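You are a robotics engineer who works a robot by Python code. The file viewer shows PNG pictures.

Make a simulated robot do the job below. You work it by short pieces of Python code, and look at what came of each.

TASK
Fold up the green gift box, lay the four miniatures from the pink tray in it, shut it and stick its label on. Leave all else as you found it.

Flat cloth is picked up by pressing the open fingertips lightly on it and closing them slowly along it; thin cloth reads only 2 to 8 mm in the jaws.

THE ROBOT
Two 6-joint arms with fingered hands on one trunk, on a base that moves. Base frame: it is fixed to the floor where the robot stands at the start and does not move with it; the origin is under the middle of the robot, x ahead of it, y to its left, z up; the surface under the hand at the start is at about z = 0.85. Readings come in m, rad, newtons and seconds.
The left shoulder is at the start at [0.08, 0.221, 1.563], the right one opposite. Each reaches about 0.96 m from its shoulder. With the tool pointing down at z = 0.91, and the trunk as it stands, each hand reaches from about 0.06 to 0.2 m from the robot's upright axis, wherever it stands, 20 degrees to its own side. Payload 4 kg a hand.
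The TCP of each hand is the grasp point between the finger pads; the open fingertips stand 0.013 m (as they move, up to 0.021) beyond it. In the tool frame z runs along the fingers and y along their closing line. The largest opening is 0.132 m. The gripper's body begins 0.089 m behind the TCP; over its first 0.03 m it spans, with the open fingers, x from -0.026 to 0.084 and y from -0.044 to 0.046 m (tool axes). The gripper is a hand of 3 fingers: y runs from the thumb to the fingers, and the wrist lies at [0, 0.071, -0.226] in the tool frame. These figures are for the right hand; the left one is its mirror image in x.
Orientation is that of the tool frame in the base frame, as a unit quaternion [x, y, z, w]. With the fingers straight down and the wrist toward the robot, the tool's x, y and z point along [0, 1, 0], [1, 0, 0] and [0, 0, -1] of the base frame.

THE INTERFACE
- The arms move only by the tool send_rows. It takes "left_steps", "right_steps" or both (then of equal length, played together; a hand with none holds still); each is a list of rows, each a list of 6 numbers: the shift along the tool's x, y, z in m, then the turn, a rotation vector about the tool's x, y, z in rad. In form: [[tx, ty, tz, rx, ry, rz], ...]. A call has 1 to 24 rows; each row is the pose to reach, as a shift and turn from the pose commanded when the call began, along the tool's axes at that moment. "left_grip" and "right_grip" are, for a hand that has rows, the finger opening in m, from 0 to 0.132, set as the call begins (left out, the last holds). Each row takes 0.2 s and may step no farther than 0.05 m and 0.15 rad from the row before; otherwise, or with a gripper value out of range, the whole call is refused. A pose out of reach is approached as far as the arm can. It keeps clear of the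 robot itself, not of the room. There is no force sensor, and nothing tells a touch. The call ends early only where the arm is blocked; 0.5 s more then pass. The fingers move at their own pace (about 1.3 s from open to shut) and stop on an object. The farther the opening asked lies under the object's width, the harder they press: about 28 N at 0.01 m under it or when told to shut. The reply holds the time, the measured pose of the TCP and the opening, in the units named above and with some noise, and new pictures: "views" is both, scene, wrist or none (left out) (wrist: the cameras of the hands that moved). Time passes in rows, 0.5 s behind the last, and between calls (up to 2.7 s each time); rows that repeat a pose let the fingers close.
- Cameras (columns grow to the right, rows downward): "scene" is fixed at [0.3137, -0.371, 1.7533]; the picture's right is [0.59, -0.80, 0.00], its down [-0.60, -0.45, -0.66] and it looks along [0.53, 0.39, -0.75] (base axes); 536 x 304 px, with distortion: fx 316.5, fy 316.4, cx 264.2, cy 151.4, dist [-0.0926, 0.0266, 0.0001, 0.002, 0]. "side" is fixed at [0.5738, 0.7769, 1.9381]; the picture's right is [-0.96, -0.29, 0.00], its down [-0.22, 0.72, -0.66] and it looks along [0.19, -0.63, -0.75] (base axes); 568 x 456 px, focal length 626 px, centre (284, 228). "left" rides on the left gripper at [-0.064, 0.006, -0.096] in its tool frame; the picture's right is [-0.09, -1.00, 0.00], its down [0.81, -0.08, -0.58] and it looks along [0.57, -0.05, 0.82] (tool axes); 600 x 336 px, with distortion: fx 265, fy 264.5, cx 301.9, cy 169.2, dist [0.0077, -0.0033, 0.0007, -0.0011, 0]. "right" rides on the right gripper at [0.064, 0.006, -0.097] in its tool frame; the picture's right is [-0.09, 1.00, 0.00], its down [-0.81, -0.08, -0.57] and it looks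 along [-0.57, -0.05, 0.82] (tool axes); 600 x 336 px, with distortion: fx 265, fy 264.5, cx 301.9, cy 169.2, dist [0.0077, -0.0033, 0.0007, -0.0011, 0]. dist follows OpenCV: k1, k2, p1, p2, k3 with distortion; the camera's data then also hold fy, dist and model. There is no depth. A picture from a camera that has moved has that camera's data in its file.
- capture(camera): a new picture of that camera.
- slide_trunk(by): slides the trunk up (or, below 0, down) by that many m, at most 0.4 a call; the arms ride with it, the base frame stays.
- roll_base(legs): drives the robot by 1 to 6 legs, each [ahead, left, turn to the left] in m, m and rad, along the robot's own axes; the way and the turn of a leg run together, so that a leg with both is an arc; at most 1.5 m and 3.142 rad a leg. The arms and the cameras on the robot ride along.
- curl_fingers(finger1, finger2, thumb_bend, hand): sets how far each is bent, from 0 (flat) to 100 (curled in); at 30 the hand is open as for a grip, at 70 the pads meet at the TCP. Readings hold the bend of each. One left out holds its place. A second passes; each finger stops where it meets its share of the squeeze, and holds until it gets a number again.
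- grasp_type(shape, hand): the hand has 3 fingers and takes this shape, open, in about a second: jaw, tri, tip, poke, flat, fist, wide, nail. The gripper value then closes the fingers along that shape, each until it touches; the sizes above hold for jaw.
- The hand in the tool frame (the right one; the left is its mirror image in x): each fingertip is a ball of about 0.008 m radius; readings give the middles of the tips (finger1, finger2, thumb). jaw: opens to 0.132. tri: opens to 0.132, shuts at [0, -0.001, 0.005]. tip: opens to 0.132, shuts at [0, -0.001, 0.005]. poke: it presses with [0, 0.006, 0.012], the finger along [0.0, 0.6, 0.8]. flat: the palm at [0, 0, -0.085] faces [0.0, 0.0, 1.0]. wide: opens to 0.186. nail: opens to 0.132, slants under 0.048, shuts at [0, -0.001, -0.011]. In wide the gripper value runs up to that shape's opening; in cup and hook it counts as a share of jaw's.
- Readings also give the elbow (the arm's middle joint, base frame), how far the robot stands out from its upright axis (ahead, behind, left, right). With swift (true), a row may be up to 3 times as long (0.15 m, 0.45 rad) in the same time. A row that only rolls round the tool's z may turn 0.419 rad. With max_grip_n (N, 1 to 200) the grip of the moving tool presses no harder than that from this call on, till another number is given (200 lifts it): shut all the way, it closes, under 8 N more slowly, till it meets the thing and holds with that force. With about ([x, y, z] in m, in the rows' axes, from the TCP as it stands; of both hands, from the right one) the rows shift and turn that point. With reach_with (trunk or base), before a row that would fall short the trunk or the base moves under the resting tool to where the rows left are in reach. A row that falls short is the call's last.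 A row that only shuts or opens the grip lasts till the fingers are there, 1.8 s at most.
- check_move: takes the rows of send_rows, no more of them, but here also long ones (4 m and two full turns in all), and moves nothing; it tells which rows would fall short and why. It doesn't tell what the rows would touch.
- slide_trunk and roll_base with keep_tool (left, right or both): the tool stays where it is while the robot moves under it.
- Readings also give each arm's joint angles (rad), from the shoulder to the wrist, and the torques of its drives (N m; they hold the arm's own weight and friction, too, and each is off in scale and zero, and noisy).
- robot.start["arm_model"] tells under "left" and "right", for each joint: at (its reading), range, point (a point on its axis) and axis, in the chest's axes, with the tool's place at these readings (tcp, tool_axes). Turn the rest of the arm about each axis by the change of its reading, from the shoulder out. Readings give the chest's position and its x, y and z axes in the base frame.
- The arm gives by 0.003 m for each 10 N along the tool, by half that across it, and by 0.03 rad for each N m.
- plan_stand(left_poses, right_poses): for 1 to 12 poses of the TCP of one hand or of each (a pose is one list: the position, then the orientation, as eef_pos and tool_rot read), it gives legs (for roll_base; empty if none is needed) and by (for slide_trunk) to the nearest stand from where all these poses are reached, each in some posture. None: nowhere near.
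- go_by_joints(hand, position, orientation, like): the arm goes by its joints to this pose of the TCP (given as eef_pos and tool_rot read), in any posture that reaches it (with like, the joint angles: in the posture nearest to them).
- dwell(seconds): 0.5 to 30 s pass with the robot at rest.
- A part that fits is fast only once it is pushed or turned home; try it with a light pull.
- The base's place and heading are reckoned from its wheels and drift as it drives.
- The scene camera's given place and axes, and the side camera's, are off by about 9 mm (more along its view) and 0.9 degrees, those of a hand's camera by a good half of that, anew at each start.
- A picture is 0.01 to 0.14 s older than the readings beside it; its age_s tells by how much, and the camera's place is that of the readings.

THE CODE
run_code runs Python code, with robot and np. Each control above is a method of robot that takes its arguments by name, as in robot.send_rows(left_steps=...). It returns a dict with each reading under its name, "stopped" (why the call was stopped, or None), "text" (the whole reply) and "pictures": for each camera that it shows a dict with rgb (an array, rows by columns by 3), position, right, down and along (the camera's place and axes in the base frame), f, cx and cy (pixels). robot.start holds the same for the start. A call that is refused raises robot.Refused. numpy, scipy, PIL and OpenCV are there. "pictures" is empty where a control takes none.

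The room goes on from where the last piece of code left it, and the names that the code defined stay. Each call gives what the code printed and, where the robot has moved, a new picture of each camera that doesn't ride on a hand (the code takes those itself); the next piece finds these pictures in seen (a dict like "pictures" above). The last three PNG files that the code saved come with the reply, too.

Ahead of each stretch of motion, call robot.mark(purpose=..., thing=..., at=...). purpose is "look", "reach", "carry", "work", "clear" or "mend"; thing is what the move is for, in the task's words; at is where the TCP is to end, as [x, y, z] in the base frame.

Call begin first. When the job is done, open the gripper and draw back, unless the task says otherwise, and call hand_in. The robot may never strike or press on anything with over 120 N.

Request:
begin()

```text
The code runs in /workdir/runs/start0.
time: 0.0
left_eef_pos: [0.6376, 0.2398, 0.9855]
left_tool_rot: [0.707, 0.707, -0.001, -0.001]
left_width: 0.132
left_shape: jaw
left_bend: [30.0, 30.0, 30.0]
left_fingertips: [[-0.0125, 0.0738, 0.005], [0.0121, 0.0736, 0.0052], [-0.0004, -0.0749, 0.0038]]
left_joint angles: [0.03, 0.843, 0.0, 0.457, -0.021, -1.997, -0.031]
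left_joint torques: [0.57, 19.72, -0.73, 6.55, -0.08, -0.57, 0.06]
left_elbow: [0.3828, 0.2299, 1.3411]
right_eef_pos: [0.5898, -0.323, 0.9466]
right_tool_rot: [0.707, 0.707, -0.001, -0.002]
right_width: 0.1319
right_shape: jaw
right_bend: [30.0, 30.0, 30.0]
right_fingertips: [[0.0125, 0.0743, 0.005], [-0.0114, 0.0737, 0.0053], [-0.0002, -0.0746, 0.0046]]
right_joint angles: [0.176, 0.667, 0.0, 0.672, -0.126, -2.023, -0.19]
right_joint torques: [0.52, 19.23, 0.11, 5.7, -0.17, -0.53, -0.06]
right_elbow: [0.3368, -0.2682, 1.2931]
trunk travel left (down, up): [-0.815, 0.025]
robot x, y, heading: [-0.0052, 0.0008, -0.003]
stands out: [0.765, 0.29, 0.294, 0.369]
chest position: [0.0063, 0.0004, 1.5628]
chest axes: [[1.0, 0.0, -0.0037], [0.0, 1.0, 0.0002], [0.0037, -0.0002, 1.0]]
at 0 s; pictures: scene, side
```

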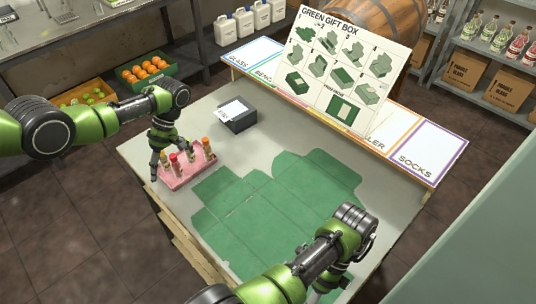

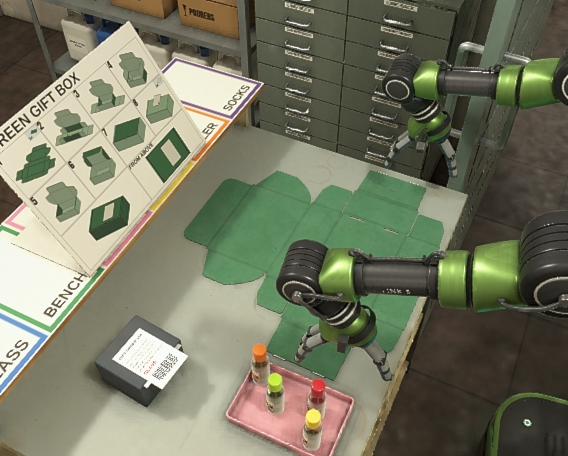

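```python
import numpy as np, cv2
from PIL import Image
print(robot.start.keys())
print(robot.start['arm_model'])
pics={}
for c in ['scene','side','left','right']:
    r=robot.capture(camera=c)
    print(r.keys())
    pics[c]=r['pictures'][c]
    print(c,{k:v for k,v in pics[c].items() if k!='rgb'})
def save(p,name,s=2,crop=None):
    im=p['rgb'] if isinstance(p,dict) else p
    im=np.asarray(im).astype(np.uint8)
    if crop: im=im[crop[1]:crop[3],crop[0]:crop[2]]
    im=cv2.resize(im,None,fx=s,fy=s,interpolation=cv2.INTER_CUBIC)
    Image.fromarray(im).save(name)
save(pics['left'],'l.png');save(pics['right'],'r.png');save(pics['scene'],'sc.png',3)
```

```text
dict_keys(['stopped', 'text', 'time', 'left_eef_pos', 'left_tool_rot', 'left_width', 'left_shape', 'left_bend', 'left_fingertips', 'left_joint angles', 'left_joint torques', 'left_elbow', 'right_eef_pos', 'right_tool_rot', 'right_width', 'right_shape', 'right_bend', 'right_fingertips', 'right_joint angles', 'right_joint torques', 'right_elbow', 'trunk travel left (down, up)', 'robot x, y, heading', 'stands out', 'chest position', 'chest axes', 'pictures', 'arm_model'])
{'left': {'at': [0.03019, 0.84299, 0.0, 0.45815, -0.02129, -1.99666, -0.03194], 'range': [[-1.8675, 1.8675], [-1.15192, 2.16421], [0.0, 0.0], [0.03491, 2.56563], [-2.86234, 2.86234], [-2.00713, 2.00713], [-3.00197, 3.00197]], 'point': [[0.0738, 0.2212, 0.104], [0.0742, 0.2212, 0.0004], [0.1584, 0.2237, -0.0742], [0.3801, 0.2304, -0.2196], [0.4757, 0.2332, -0.285], [0.7, 0.24, -0.3461], [0.6553, 0.24, -0.4]], 'axis': [[-0.0037, 0.0002, 1.0], [0.0302, -0.9995, 0.0003], [0.0, 0.0, 0.0], [0.0302, -0.9995, 0.0003], [-0.9644, -0.0291, 0.2628], [0.0247, -0.9995, -0.0202], [0.6382, 0.0002, 0.7699]], 'slides': [False, False, False, False, False, False, False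], 'tcp': [0.6306, 0.24, -0.5721], 'tool_axes': [[0.0, 1.0, -0.0003], [1.0, 0.0, 0.006], [0.006, -0.0003, -1.0]]}, 'right': {'at': [0.17575, 0.66602, 0.0, 0.67265, -0.12497, -2.02371, -0.19024], 'range': [[-1.8675, 1.8675], [-1.15192, 2.16421], [0.0, 0.0], [0.03491, 2.56563], [-2.86234, 2.86234], [-2.00713, 2.00713], [-3.00197, 3.00197]], 'point': [[0.0738, -0.2204, 0.1041], [0.0742, -0.2205, 0.0005], [0.143, -0.2326, -0.0877], [0.3327, -0.2662, -0.27], [0.4292, -0.2833, -0.3317], [0.6523, -0.3229, -0.3843], [0.6076, -0.3229, -0.4382]], 'axis': [[0.0037, -0.0002, -1.0], [-0.1748, -0.9846, -0.0004], [0.0, 0.0, 0.0], [-0.1748, -0.9846, -0.0004], [0.9591, -0.1701, -0.2264], [-0.1457, -0.9819, 0.1209], [-0.638, -0.0002, -0.77]], 'slides': [False, False, False, False, False, False, False], 'tcp': [0.583, -0.323, -0.6104], 'tool_axes': [[0.0, 1.0, -0.0003], [1.0, 0.0, 0.0062], [0.0062, -0.0003, -1.0]]}}
dict_keys(['stopped', 'text', 'taken', 'pictures'])
scene {'position': array([ 0.3137, -0.371 ,  1.7533]), 'right': array([ 0.5939, -0.8045,  0.    ]), 'down': array([-0.605 , -0.4467, -0.6591]), 'along': array([ 0.5302,  0.3915, -0.7521]), 'f': 316.5, 'cx': 264.2, 'cy': 151.4, 'fy': 316.4, 'dist': array([-0.0926,  0.0266,  0.0001,  0.002 ,  0.    ]), 'model': 'radial', 'age_s': 0.08}
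dict_keys(['stopped', 'text', 'taken', 'pictures'])
side {'position': array([0.5738, 0.7769, 1.9381]), 'right': array([-0.9562, -0.2928,  0.    ]), 'down': array([-0.2201,  0.7187, -0.6595]), 'along': array([ 0.1931, -0.6306, -0.7517]), 'f': 626.4, 'cx': 284.0, 'cy': 228.0, 'age_s': 0.088}
dict_keys(['stopped', 'text', 'taken', 'pictures'])
left {'position': array([0.6446, 0.1759, 1.0825]), 'right': array([-0.9958, -0.0919,  0.0018]), 'down': array([-0.0741,  0.8146,  0.5752]), 'along': array([-0.0544,  0.5727, -0.818 ]), 'f': 265.0, 'cx': 301.9, 'cy': 169.2, 'fy': 264.5, 'dist': array([ 0.0077, -0.0033,  0.0007, -0.0011,  0.    ]), 'model': 'radial', 'age_s': 0.083}
dict_keys(['stopped', 'text', 'taken', 'pictures'])
right {'position': array([ 0.595 , -0.2594,  1.0453]), 'right': array([ 9.956e-01, -9.340e-02, -7.000e-04]), 'down': array([-0.0761, -0.8157,  0.5735]), 'along': array([-0.0542, -0.571 , -0.8192]), 'f': 265.0, 'cx': 301.9, 'cy': 169.2, 'fy': 264.5, 'dist': array([ 0.0077, -0.0033,  0.0007, -0.0011,  0.    ]), 'model': 'radial', 'age_s': 0.083}
at 0 s; pictures: l.png, r.png, sc.png
```

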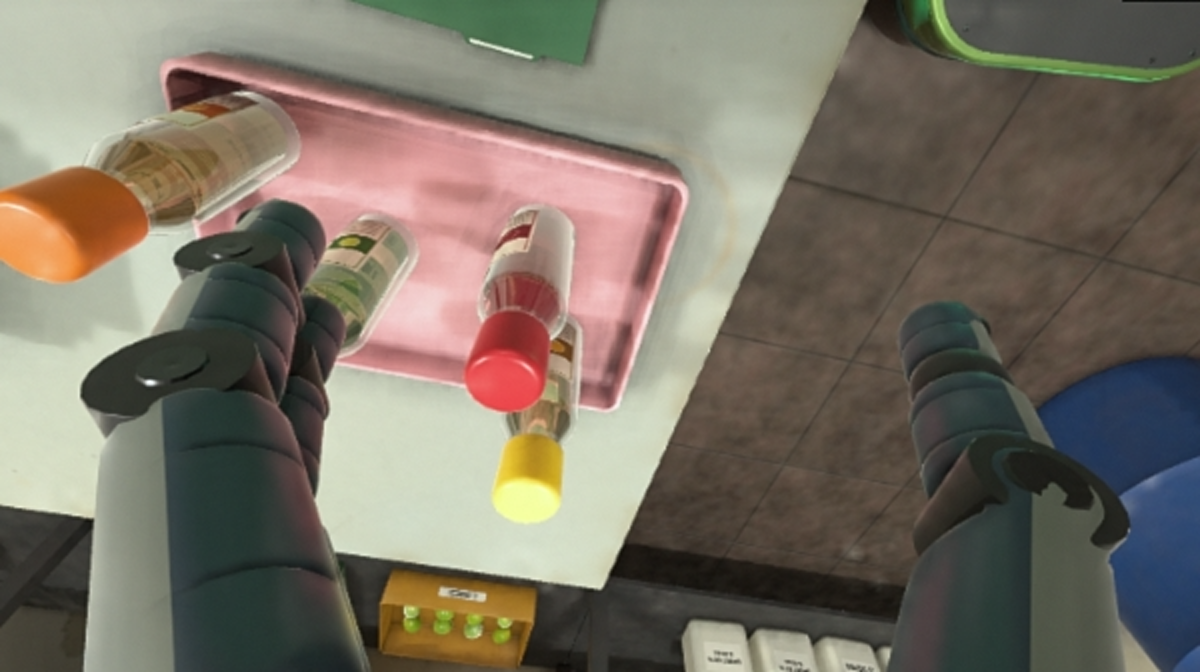

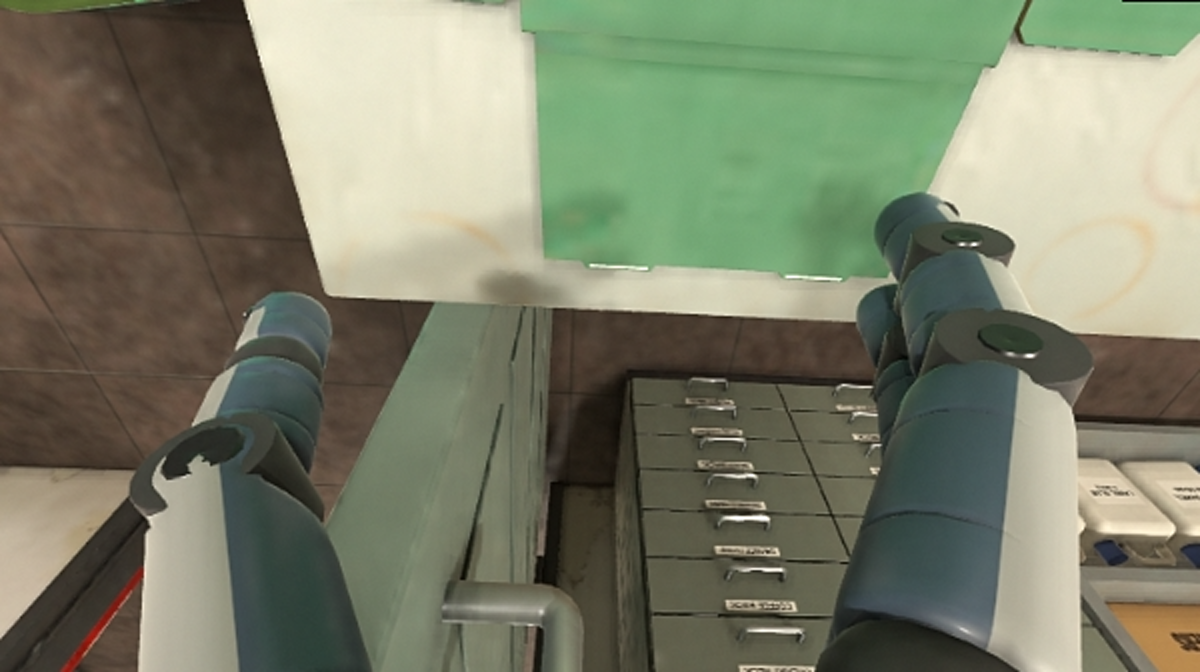

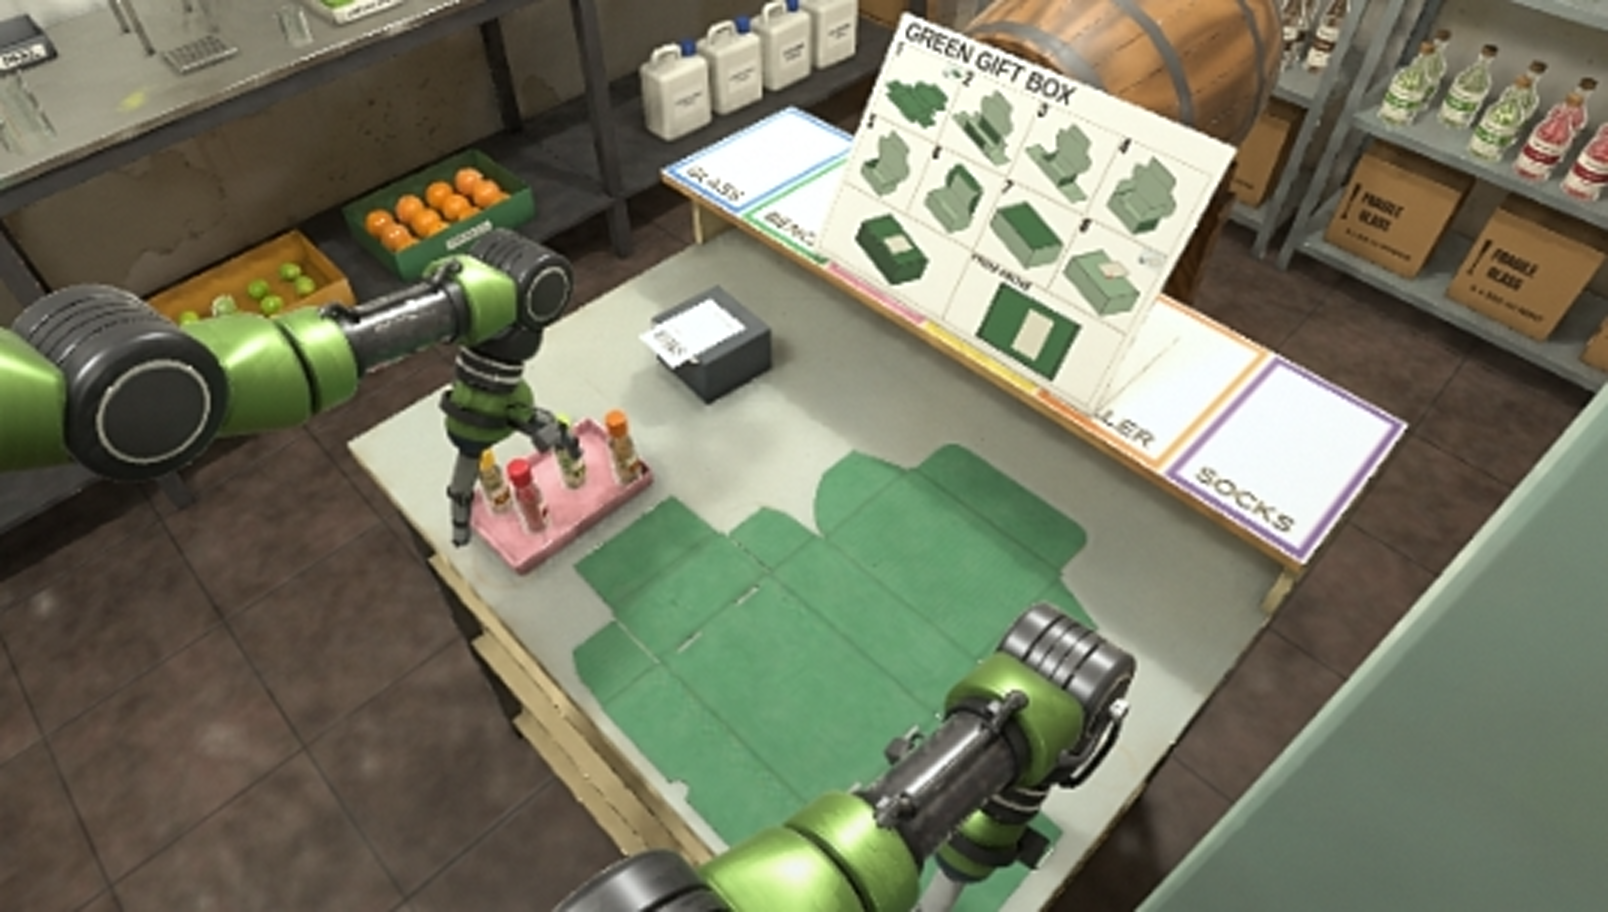

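```python
def avg(c,n=8):
    ps=[robot.capture(camera=c)['pictures'][c] for i in range(n)]
    p=dict(ps[-1]); p['rgb']=np.mean([q['rgb'].astype(float) for q in ps],axis=0).round().astype(np.uint8)
    return p
S0=avg('scene',10); D0=avg('side',10); L0=avg('left',5); R0=avg('right',5)
save(S0,'a.png',9,(265,0,420,145))
save(D0,'b.png',5,(0,15,215,285))
save(D0,'c.png',4,(170,150,470,400))
```

```text
at 0 s; pictures: a.png, b.png, c.png
```

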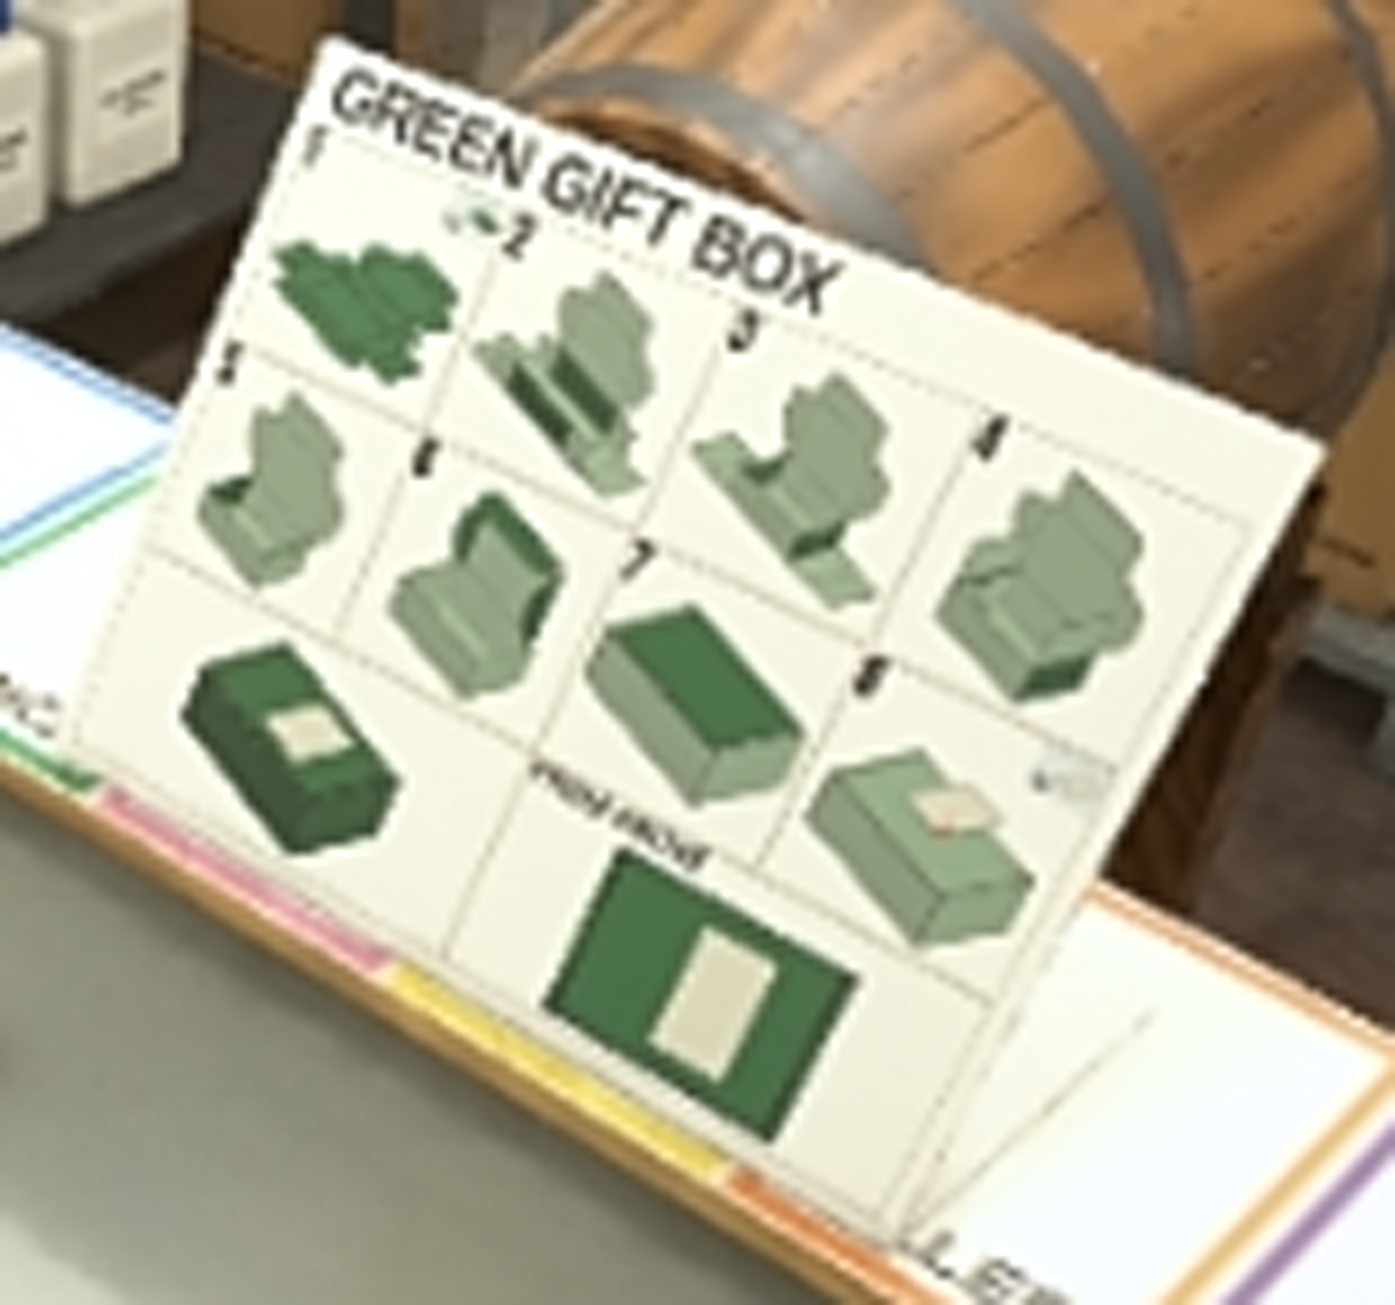

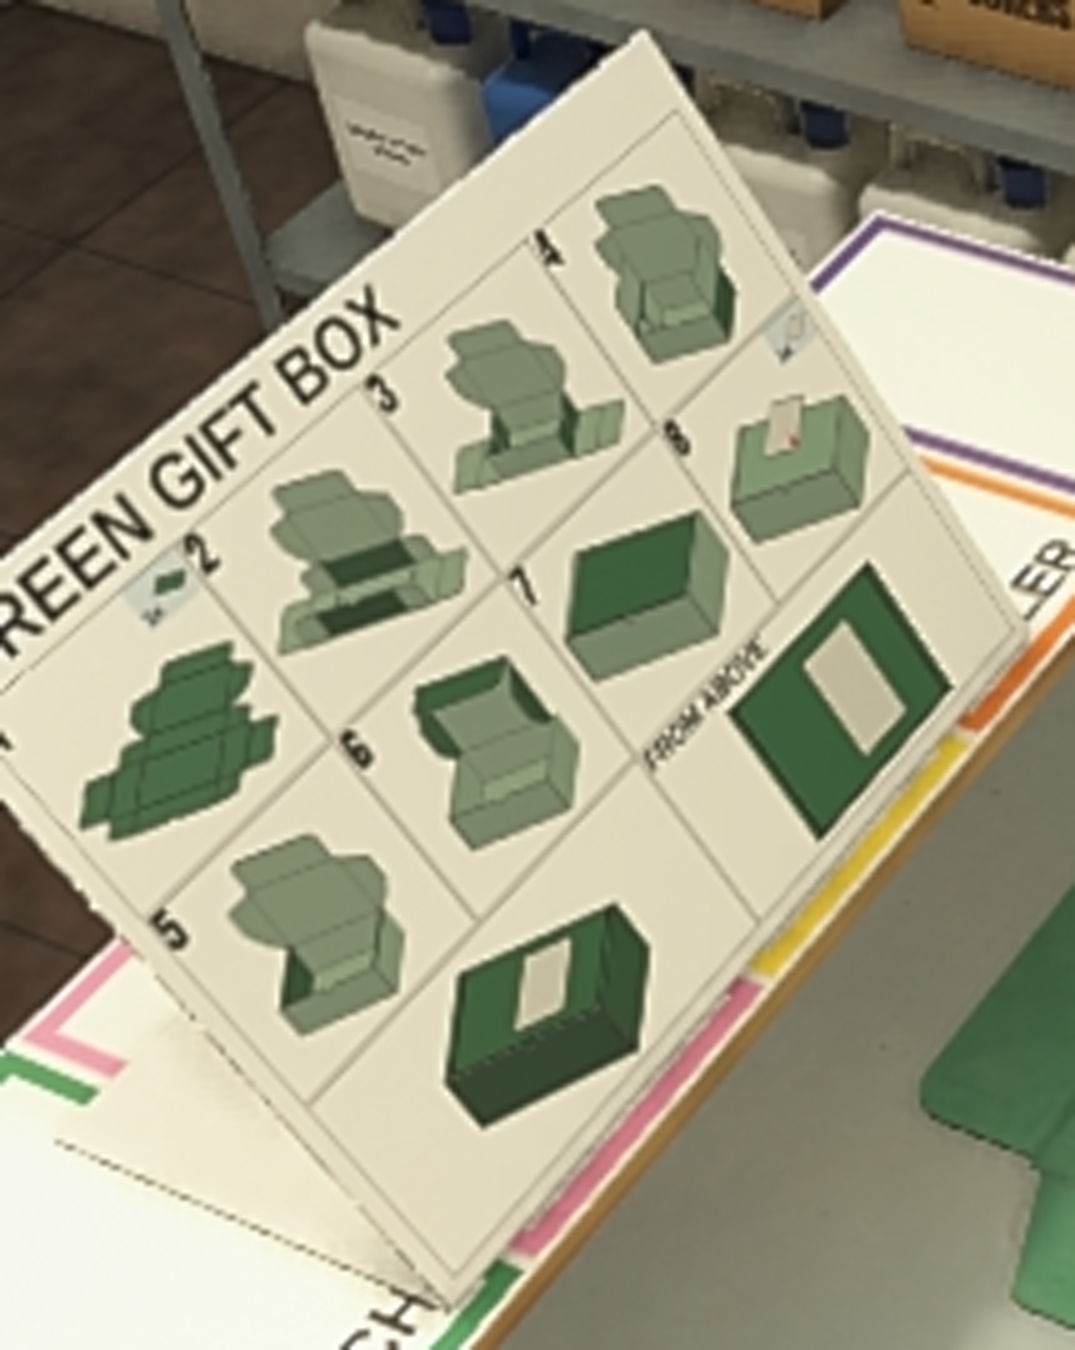

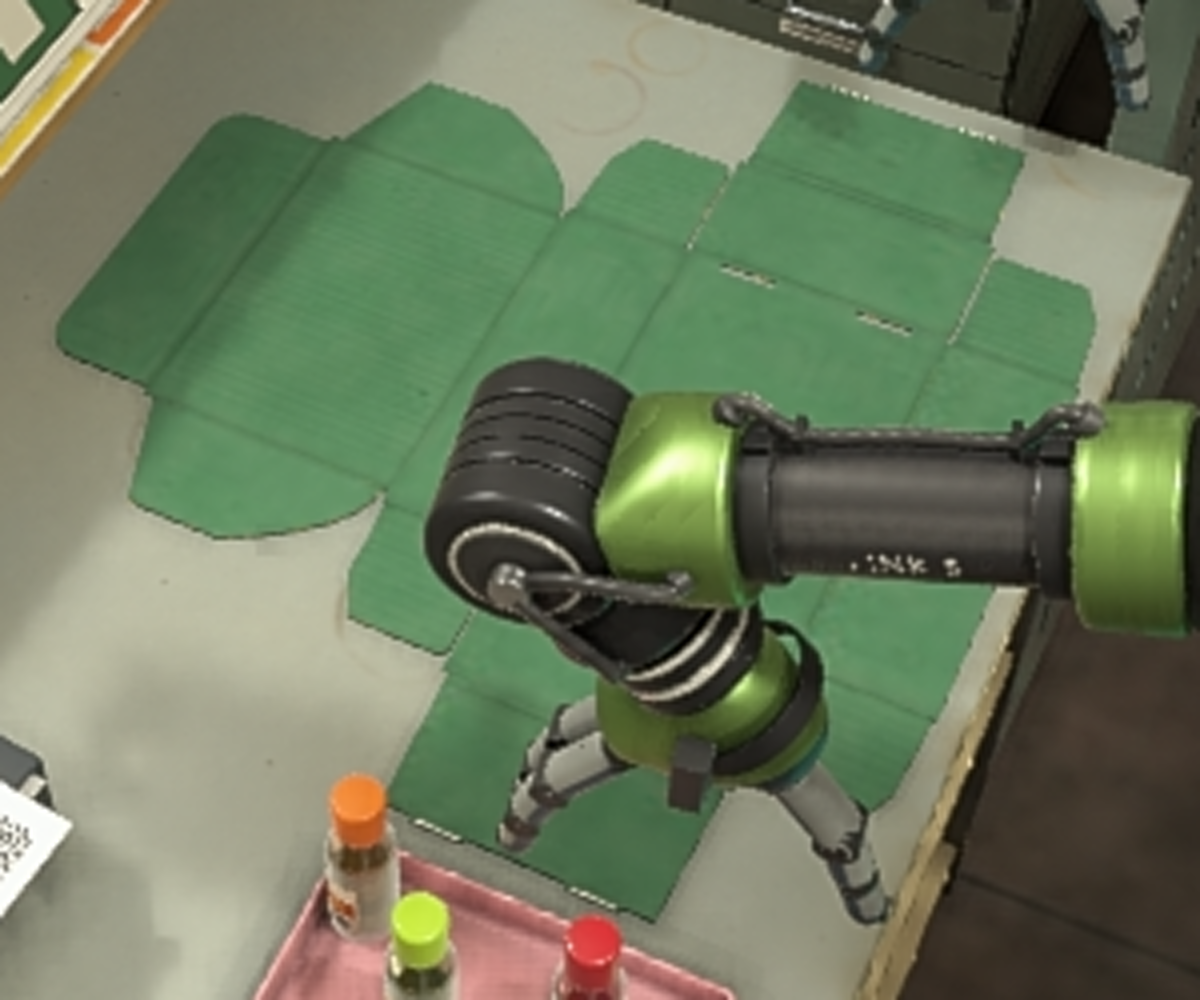

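```python
from scipy.spatial.transform import Rotation as Rot
def camR(p): return np.array([p['right'],p['down'],p['along']],float)
def K(p): return np.array([[p['f'],0,p['cx']],[0,p.get('fy',p['f']),p['cy']],[0,0,1.]])
def dist(p): return np.array(p.get('dist',np.zeros(5)),float)
def proj(p,X):
    X=np.asarray(X,float); sh=X.shape[:-1]
    Y=(X.reshape(-1,3)-np.asarray(p['position']))@camR(p).T
    x=Y[:,0]/Y[:,2]; y=Y[:,1]/Y[:,2]
    k1,k2,p1,p2,k3=dist(p); r2=x*x+y*y
    r2c=np.minimum(r2,3)
    g=1+k1*r2c+k2*r2c**2+k3*r2c**3
    xd=x*g+2*p1*x*y+p2*(r2+2*x*x); yd=y*g+p1*(r2+2*y*y)+2*p2*x*y
    u=p['f']*xd+p['cx']; v=p.get('fy',p['f'])*yd+p['cy']
    u[Y[:,2]<=0.01]=-1e4
    return np.stack([u,v],-1).reshape(sh+(2,))
def ray(p,uv):
    n=cv2.undistortPointsIter(np.array(uv,float).reshape(-1,1,2),K(p),dist(p),None,None,(3,50,1e-9)).reshape(-1,2)
    d=np.c_[n,np.ones(len(n))]@camR(p)
    d/=np.linalg.norm(d,axis=1,keepdims=True)
    return d if np.ndim(uv)>1 else d[0]
def onz(p,uv,z):
    d=ray(p,uv); o=np.asarray(p['position'])
    t=(z-o[2])/d[...,2]
    return o+d*np.asarray(t)[...,None]
def tri(*obs):
    A=np.zeros((3,3));b=np.zeros(3)
    for p,uv in obs:
        d=ray(p,uv);M=np.eye(3)-np.outer(d,d);A+=M;b+=M@np.asarray(p['position'])
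    X=np.linalg.solve(A,b)
    return X,[round(float(np.linalg.norm(np.cross(X-p['position'],ray(p,uv)))),4) for p,uv in obs]
def topview(p,z,x0,x1,y0,y1,res=0.001,grid=0.05):
    # up = +x, left = +y
    xs=np.arange(x1,x0,-res); ys=np.arange(y1,y0,-res)
    X,Y=np.meshgrid(xs,ys,indexing='ij')
    uv=proj(p,np.stack([X,Y,np.full_like(X,z)],-1)).astype(np.float32)
    im=cv2.remap(np.asarray(p['rgb']).astype(np.uint8),uv[...,0],uv[...,1],cv2.INTER_CUBIC)
    if grid:
        for x in np.arange(np.ceil(x0/grid)*grid,x1,grid):
            r=int(round((x1-x)/res)); cv2.putText(im,'%.2f'%x,(0,r),0,0.4,(255,255,0),1)
            for y in np.arange(np.ceil(y0/grid)*grid,y1,grid):
                c=int(round((y1-y)/res)); cv2.drawMarker(im,(c,r),(255,0,0),cv2.MARKER_CROSS,5,1)
        for y in np.arange(np.ceil(y0/grid)*grid,y1,grid):
            c=int(round((y1-y)/res)); cv2.putText(im,'%.2f'%y,(c-15,12),0,0.4,(255,255,0),1)
    return im
for n,p in (('a',S0),('b',D0)):
    Image.fromarray(topview(p,0.85,0.45,1.25,-0.5,0.55,0.0008)).save(n+'.png')
a=topview(R0,0.85,0.45,1.25,-0.5,0.55,0.0008); b=topview(L0,0.85,0.45,1.25,-0.5,0.55,0.0008)
a[:,:700]=b[:,:700]
Image.fromarray(a).save('c.png')
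```

```text
at 0 s; pictures: a.png, b.png, c.png
```

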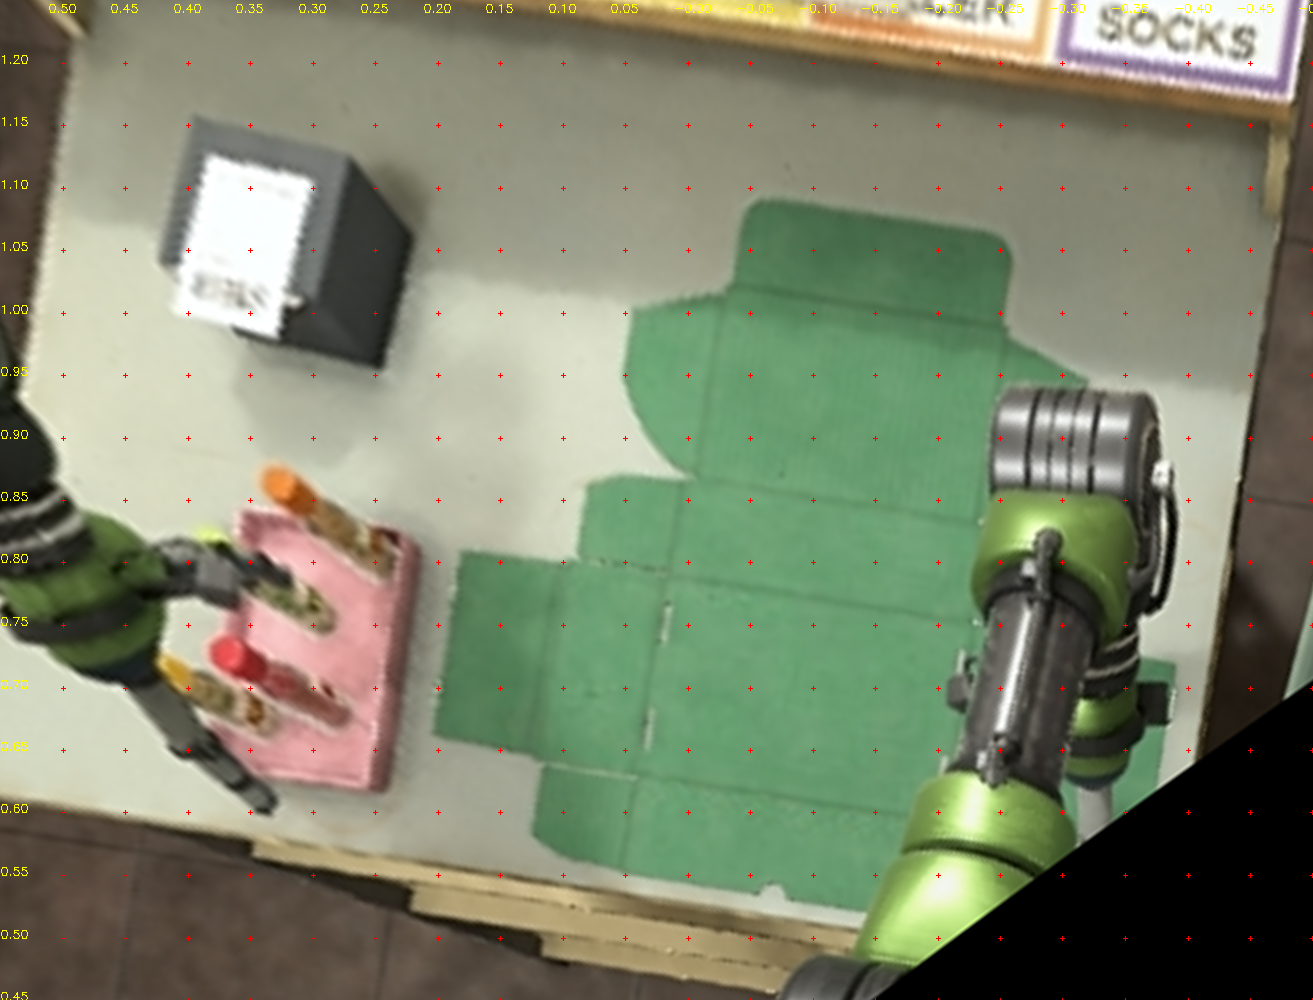

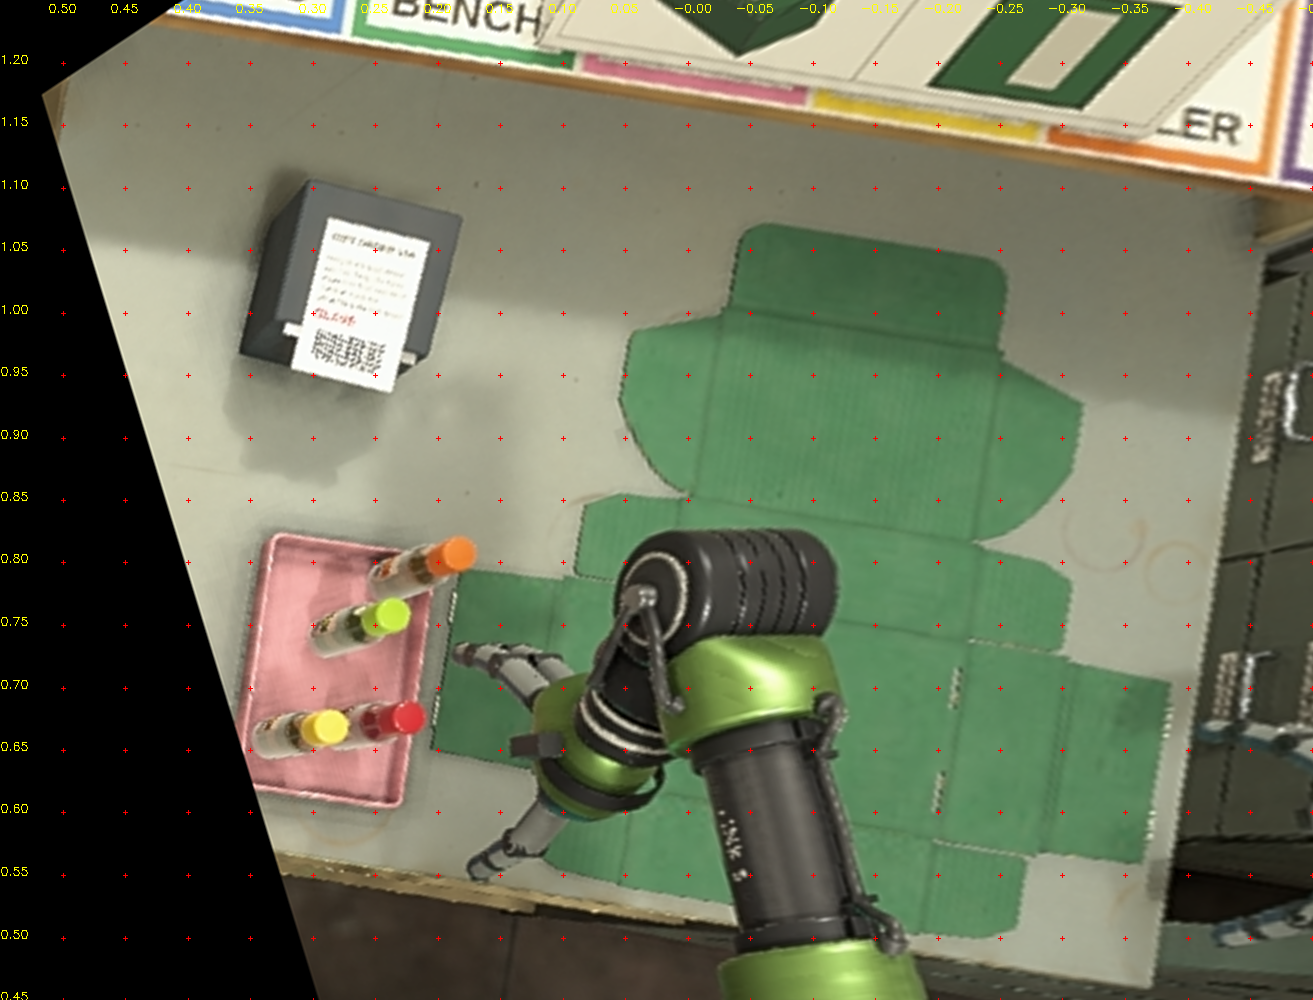

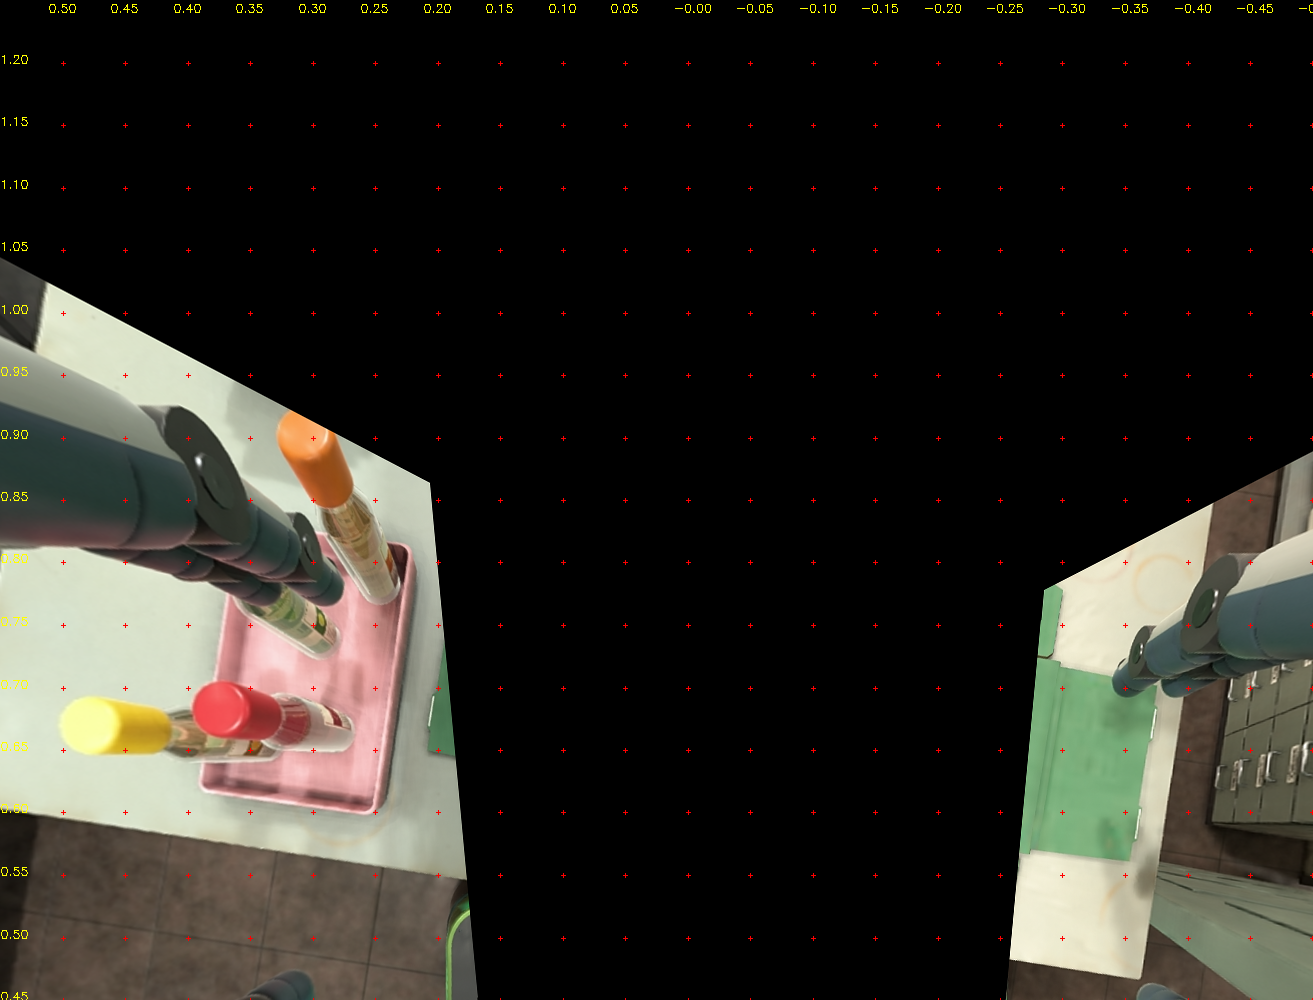

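```python
import os; print(os.cpu_count())
def gridcrop(p,name,crop,s,step=10,gain=1.0):
    im=np.asarray(p['rgb']).astype(np.float32)[crop[1]:crop[3],crop[0]:crop[2]]
    im=np.clip(im*gain,0,255).astype(np.uint8)
    im=cv2.resize(im,None,fx=s,fy=s,interpolation=cv2.INTER_CUBIC)
    for u in range((crop[0]//step+1)*step,crop[2],step):
        c=int((u-crop[0]+0.5)*s); cv2.line(im,(c,0),(c,6),(255,255,0),1); cv2.putText(im,str(u),(c-12,18),0,0.38,(255,255,0),1)
    for v in range((crop[1]//step+1)*step,crop[3],step):
        r=int((v-crop[1]+0.5)*s); cv2.line(im,(0,r),(6,r),(255,255,0),1); cv2.putText(im,str(v),(8,r+4),0,0.38,(255,255,0),1)
    if name: Image.fromarray(im).save(name)
    return im
gridcrop(R0,'a.png',(240,0,600,180),4,20)
gridcrop(L0,'b.png',(150,0,350,100),7,20)
gridcrop(D0,'c.png',(340,110,480,260),8,10)
```

```text
2
at 0 s; pictures: a.png, b.png, c.png
```

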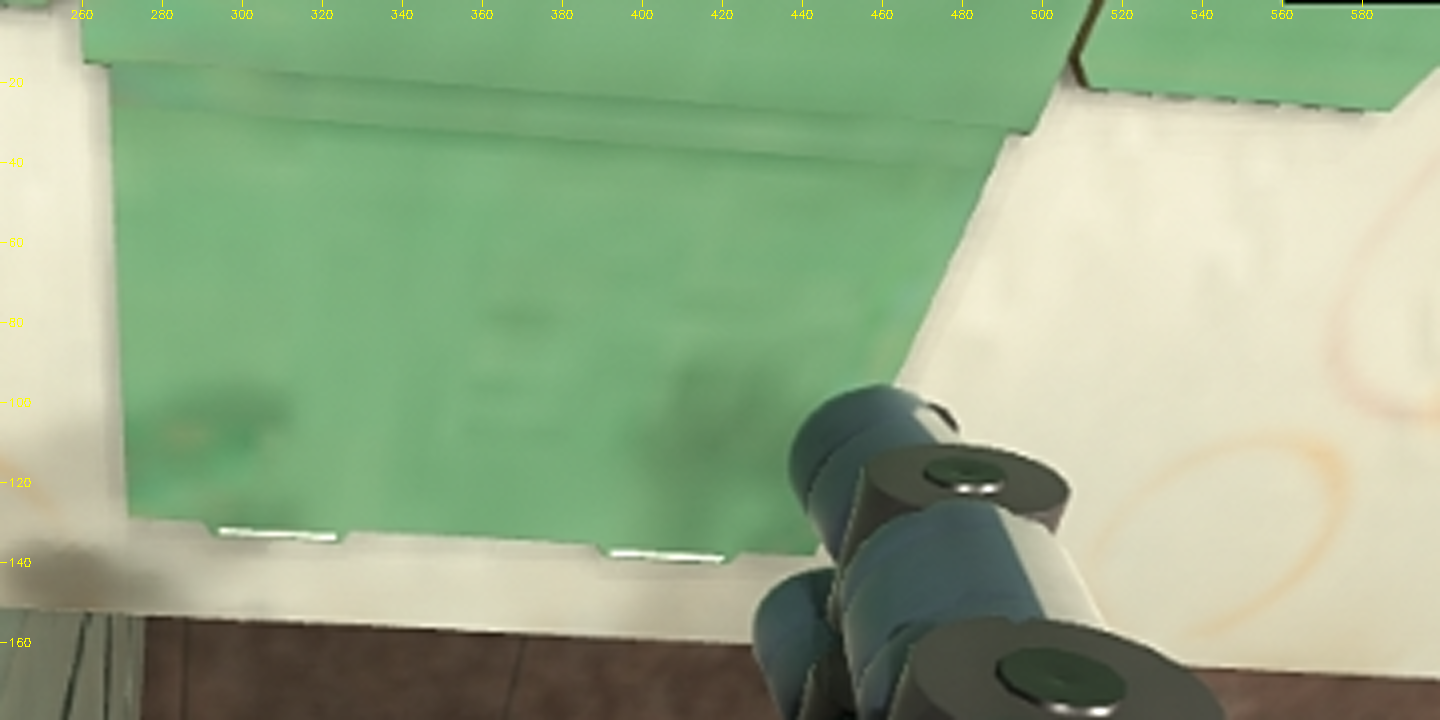

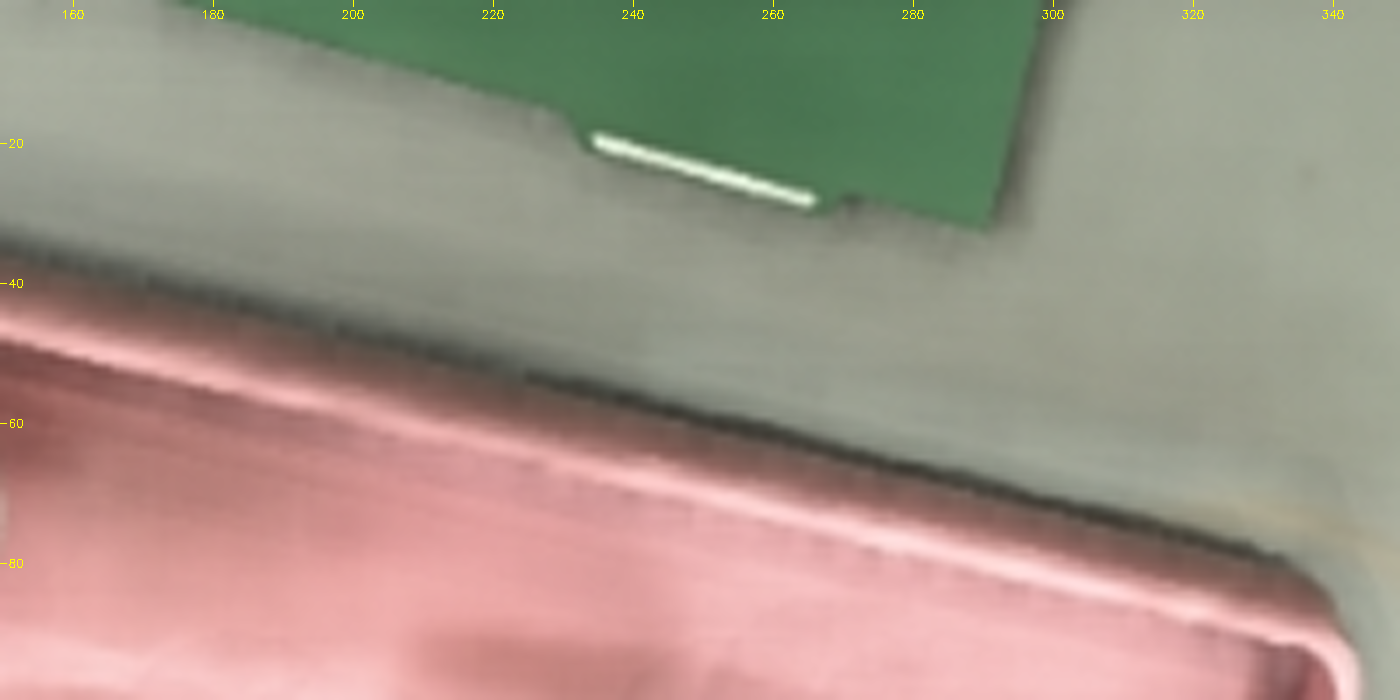

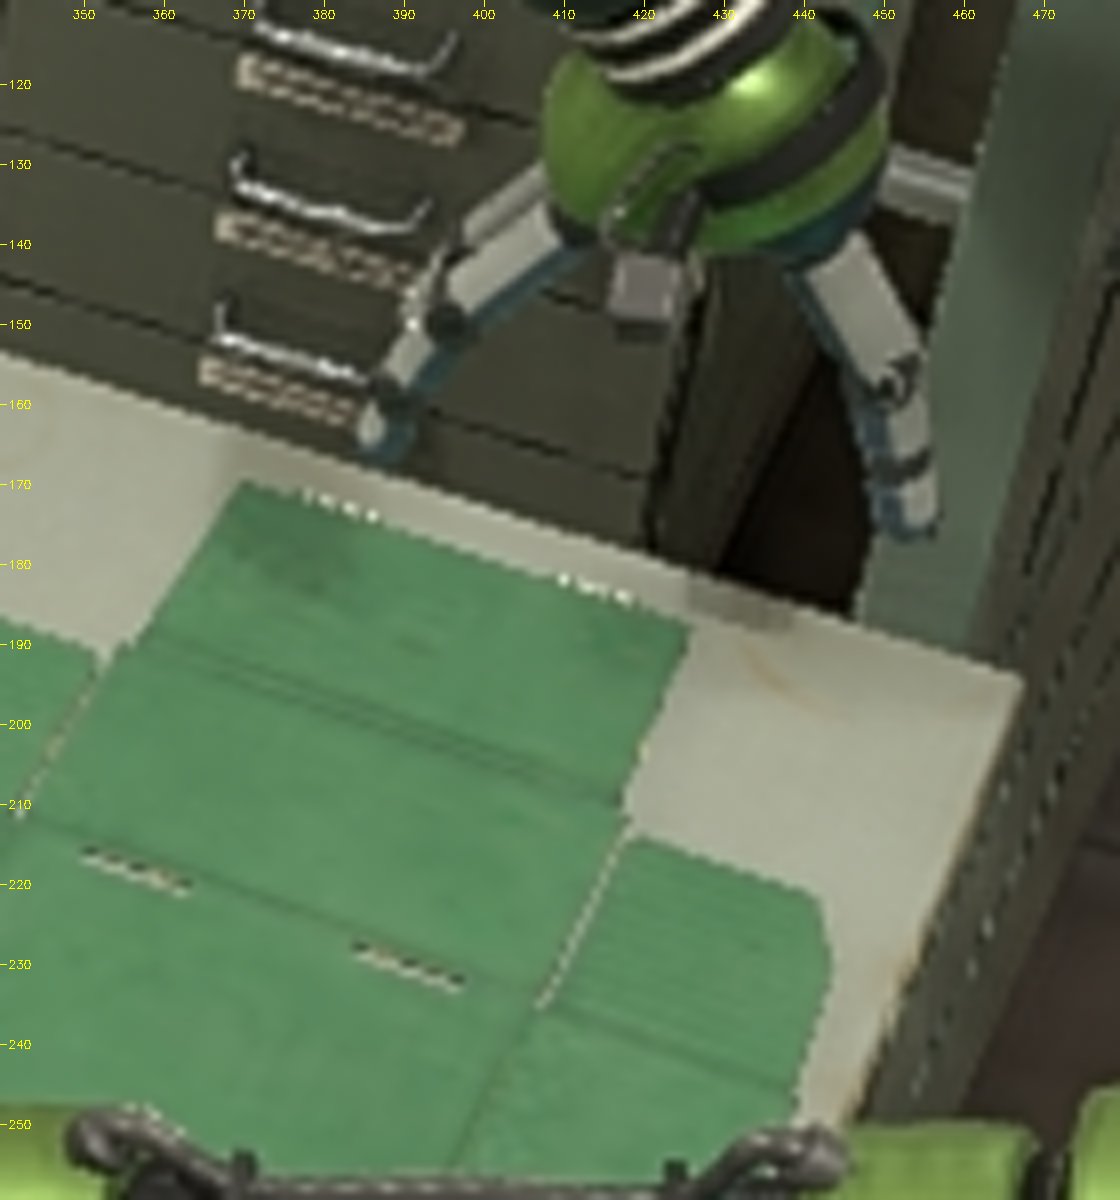

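```python
def planeview(p,O,U,V,u0,u1,v0,v1,res=0.0005,grid=0.02,gain=None,lab=True):
    # up=+U, left=+V
    us=np.arange(u1,u0,-res); vs=np.arange(v1,v0,-res)
    A,B=np.meshgrid(us,vs,indexing='ij')
    X=np.asarray(O)+A[...,None]*np.asarray(U)+B[...,None]*np.asarray(V)
    uv=proj(p,X).astype(np.float32)
    im=cv2.remap(np.asarray(p['rgb']).astype(np.uint8),uv[...,0],uv[...,1],cv2.INTER_CUBIC)
    if gain: im=np.clip((im.astype(float)-gain[0])*gain[1],0,255).astype(np.uint8)
    if grid:
        for a in np.arange(np.ceil(u0/grid)*grid,u1,grid):
            r=int(round((u1-a)/res)); cv2.putText(im,'%d'%round(a*1000),(0,r+4),0,0.4,(255,255,0),1)
            for b in np.arange(np.ceil(v0/grid)*grid,v1,grid):
                c=int(round((v1-b)/res)); cv2.circle(im,(c,r),1,(255,0,0),-1)
        for b in np.arange(np.ceil(v0/grid)*grid,v1,grid):
            c=int(round((v1-b)/res)); cv2.putText(im,'%d'%round(b*1000),(c-14,12),0,0.4,(255,255,0),1)
    return im
def yawUV(a): return np.array([np.cos(a),np.sin(a),0]),np.array([-np.sin(a),np.cos(a),0])
U,V=yawUV(np.radians(-8.3))
Image.fromarray(planeview(S0,[0.69,-0.09,0.852],U,V,-0.2,0.42,-0.33,0.33,gain=(40,1.5))).save('a.png')
Image.fromarray(planeview(D0,[0.677,-0.09,0.852],U,V,-0.2,0.42,-0.33,0.33,gain=(40,1.7))).save('b.png')
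```

```text
at 0 s; pictures: a.png, b.png
```

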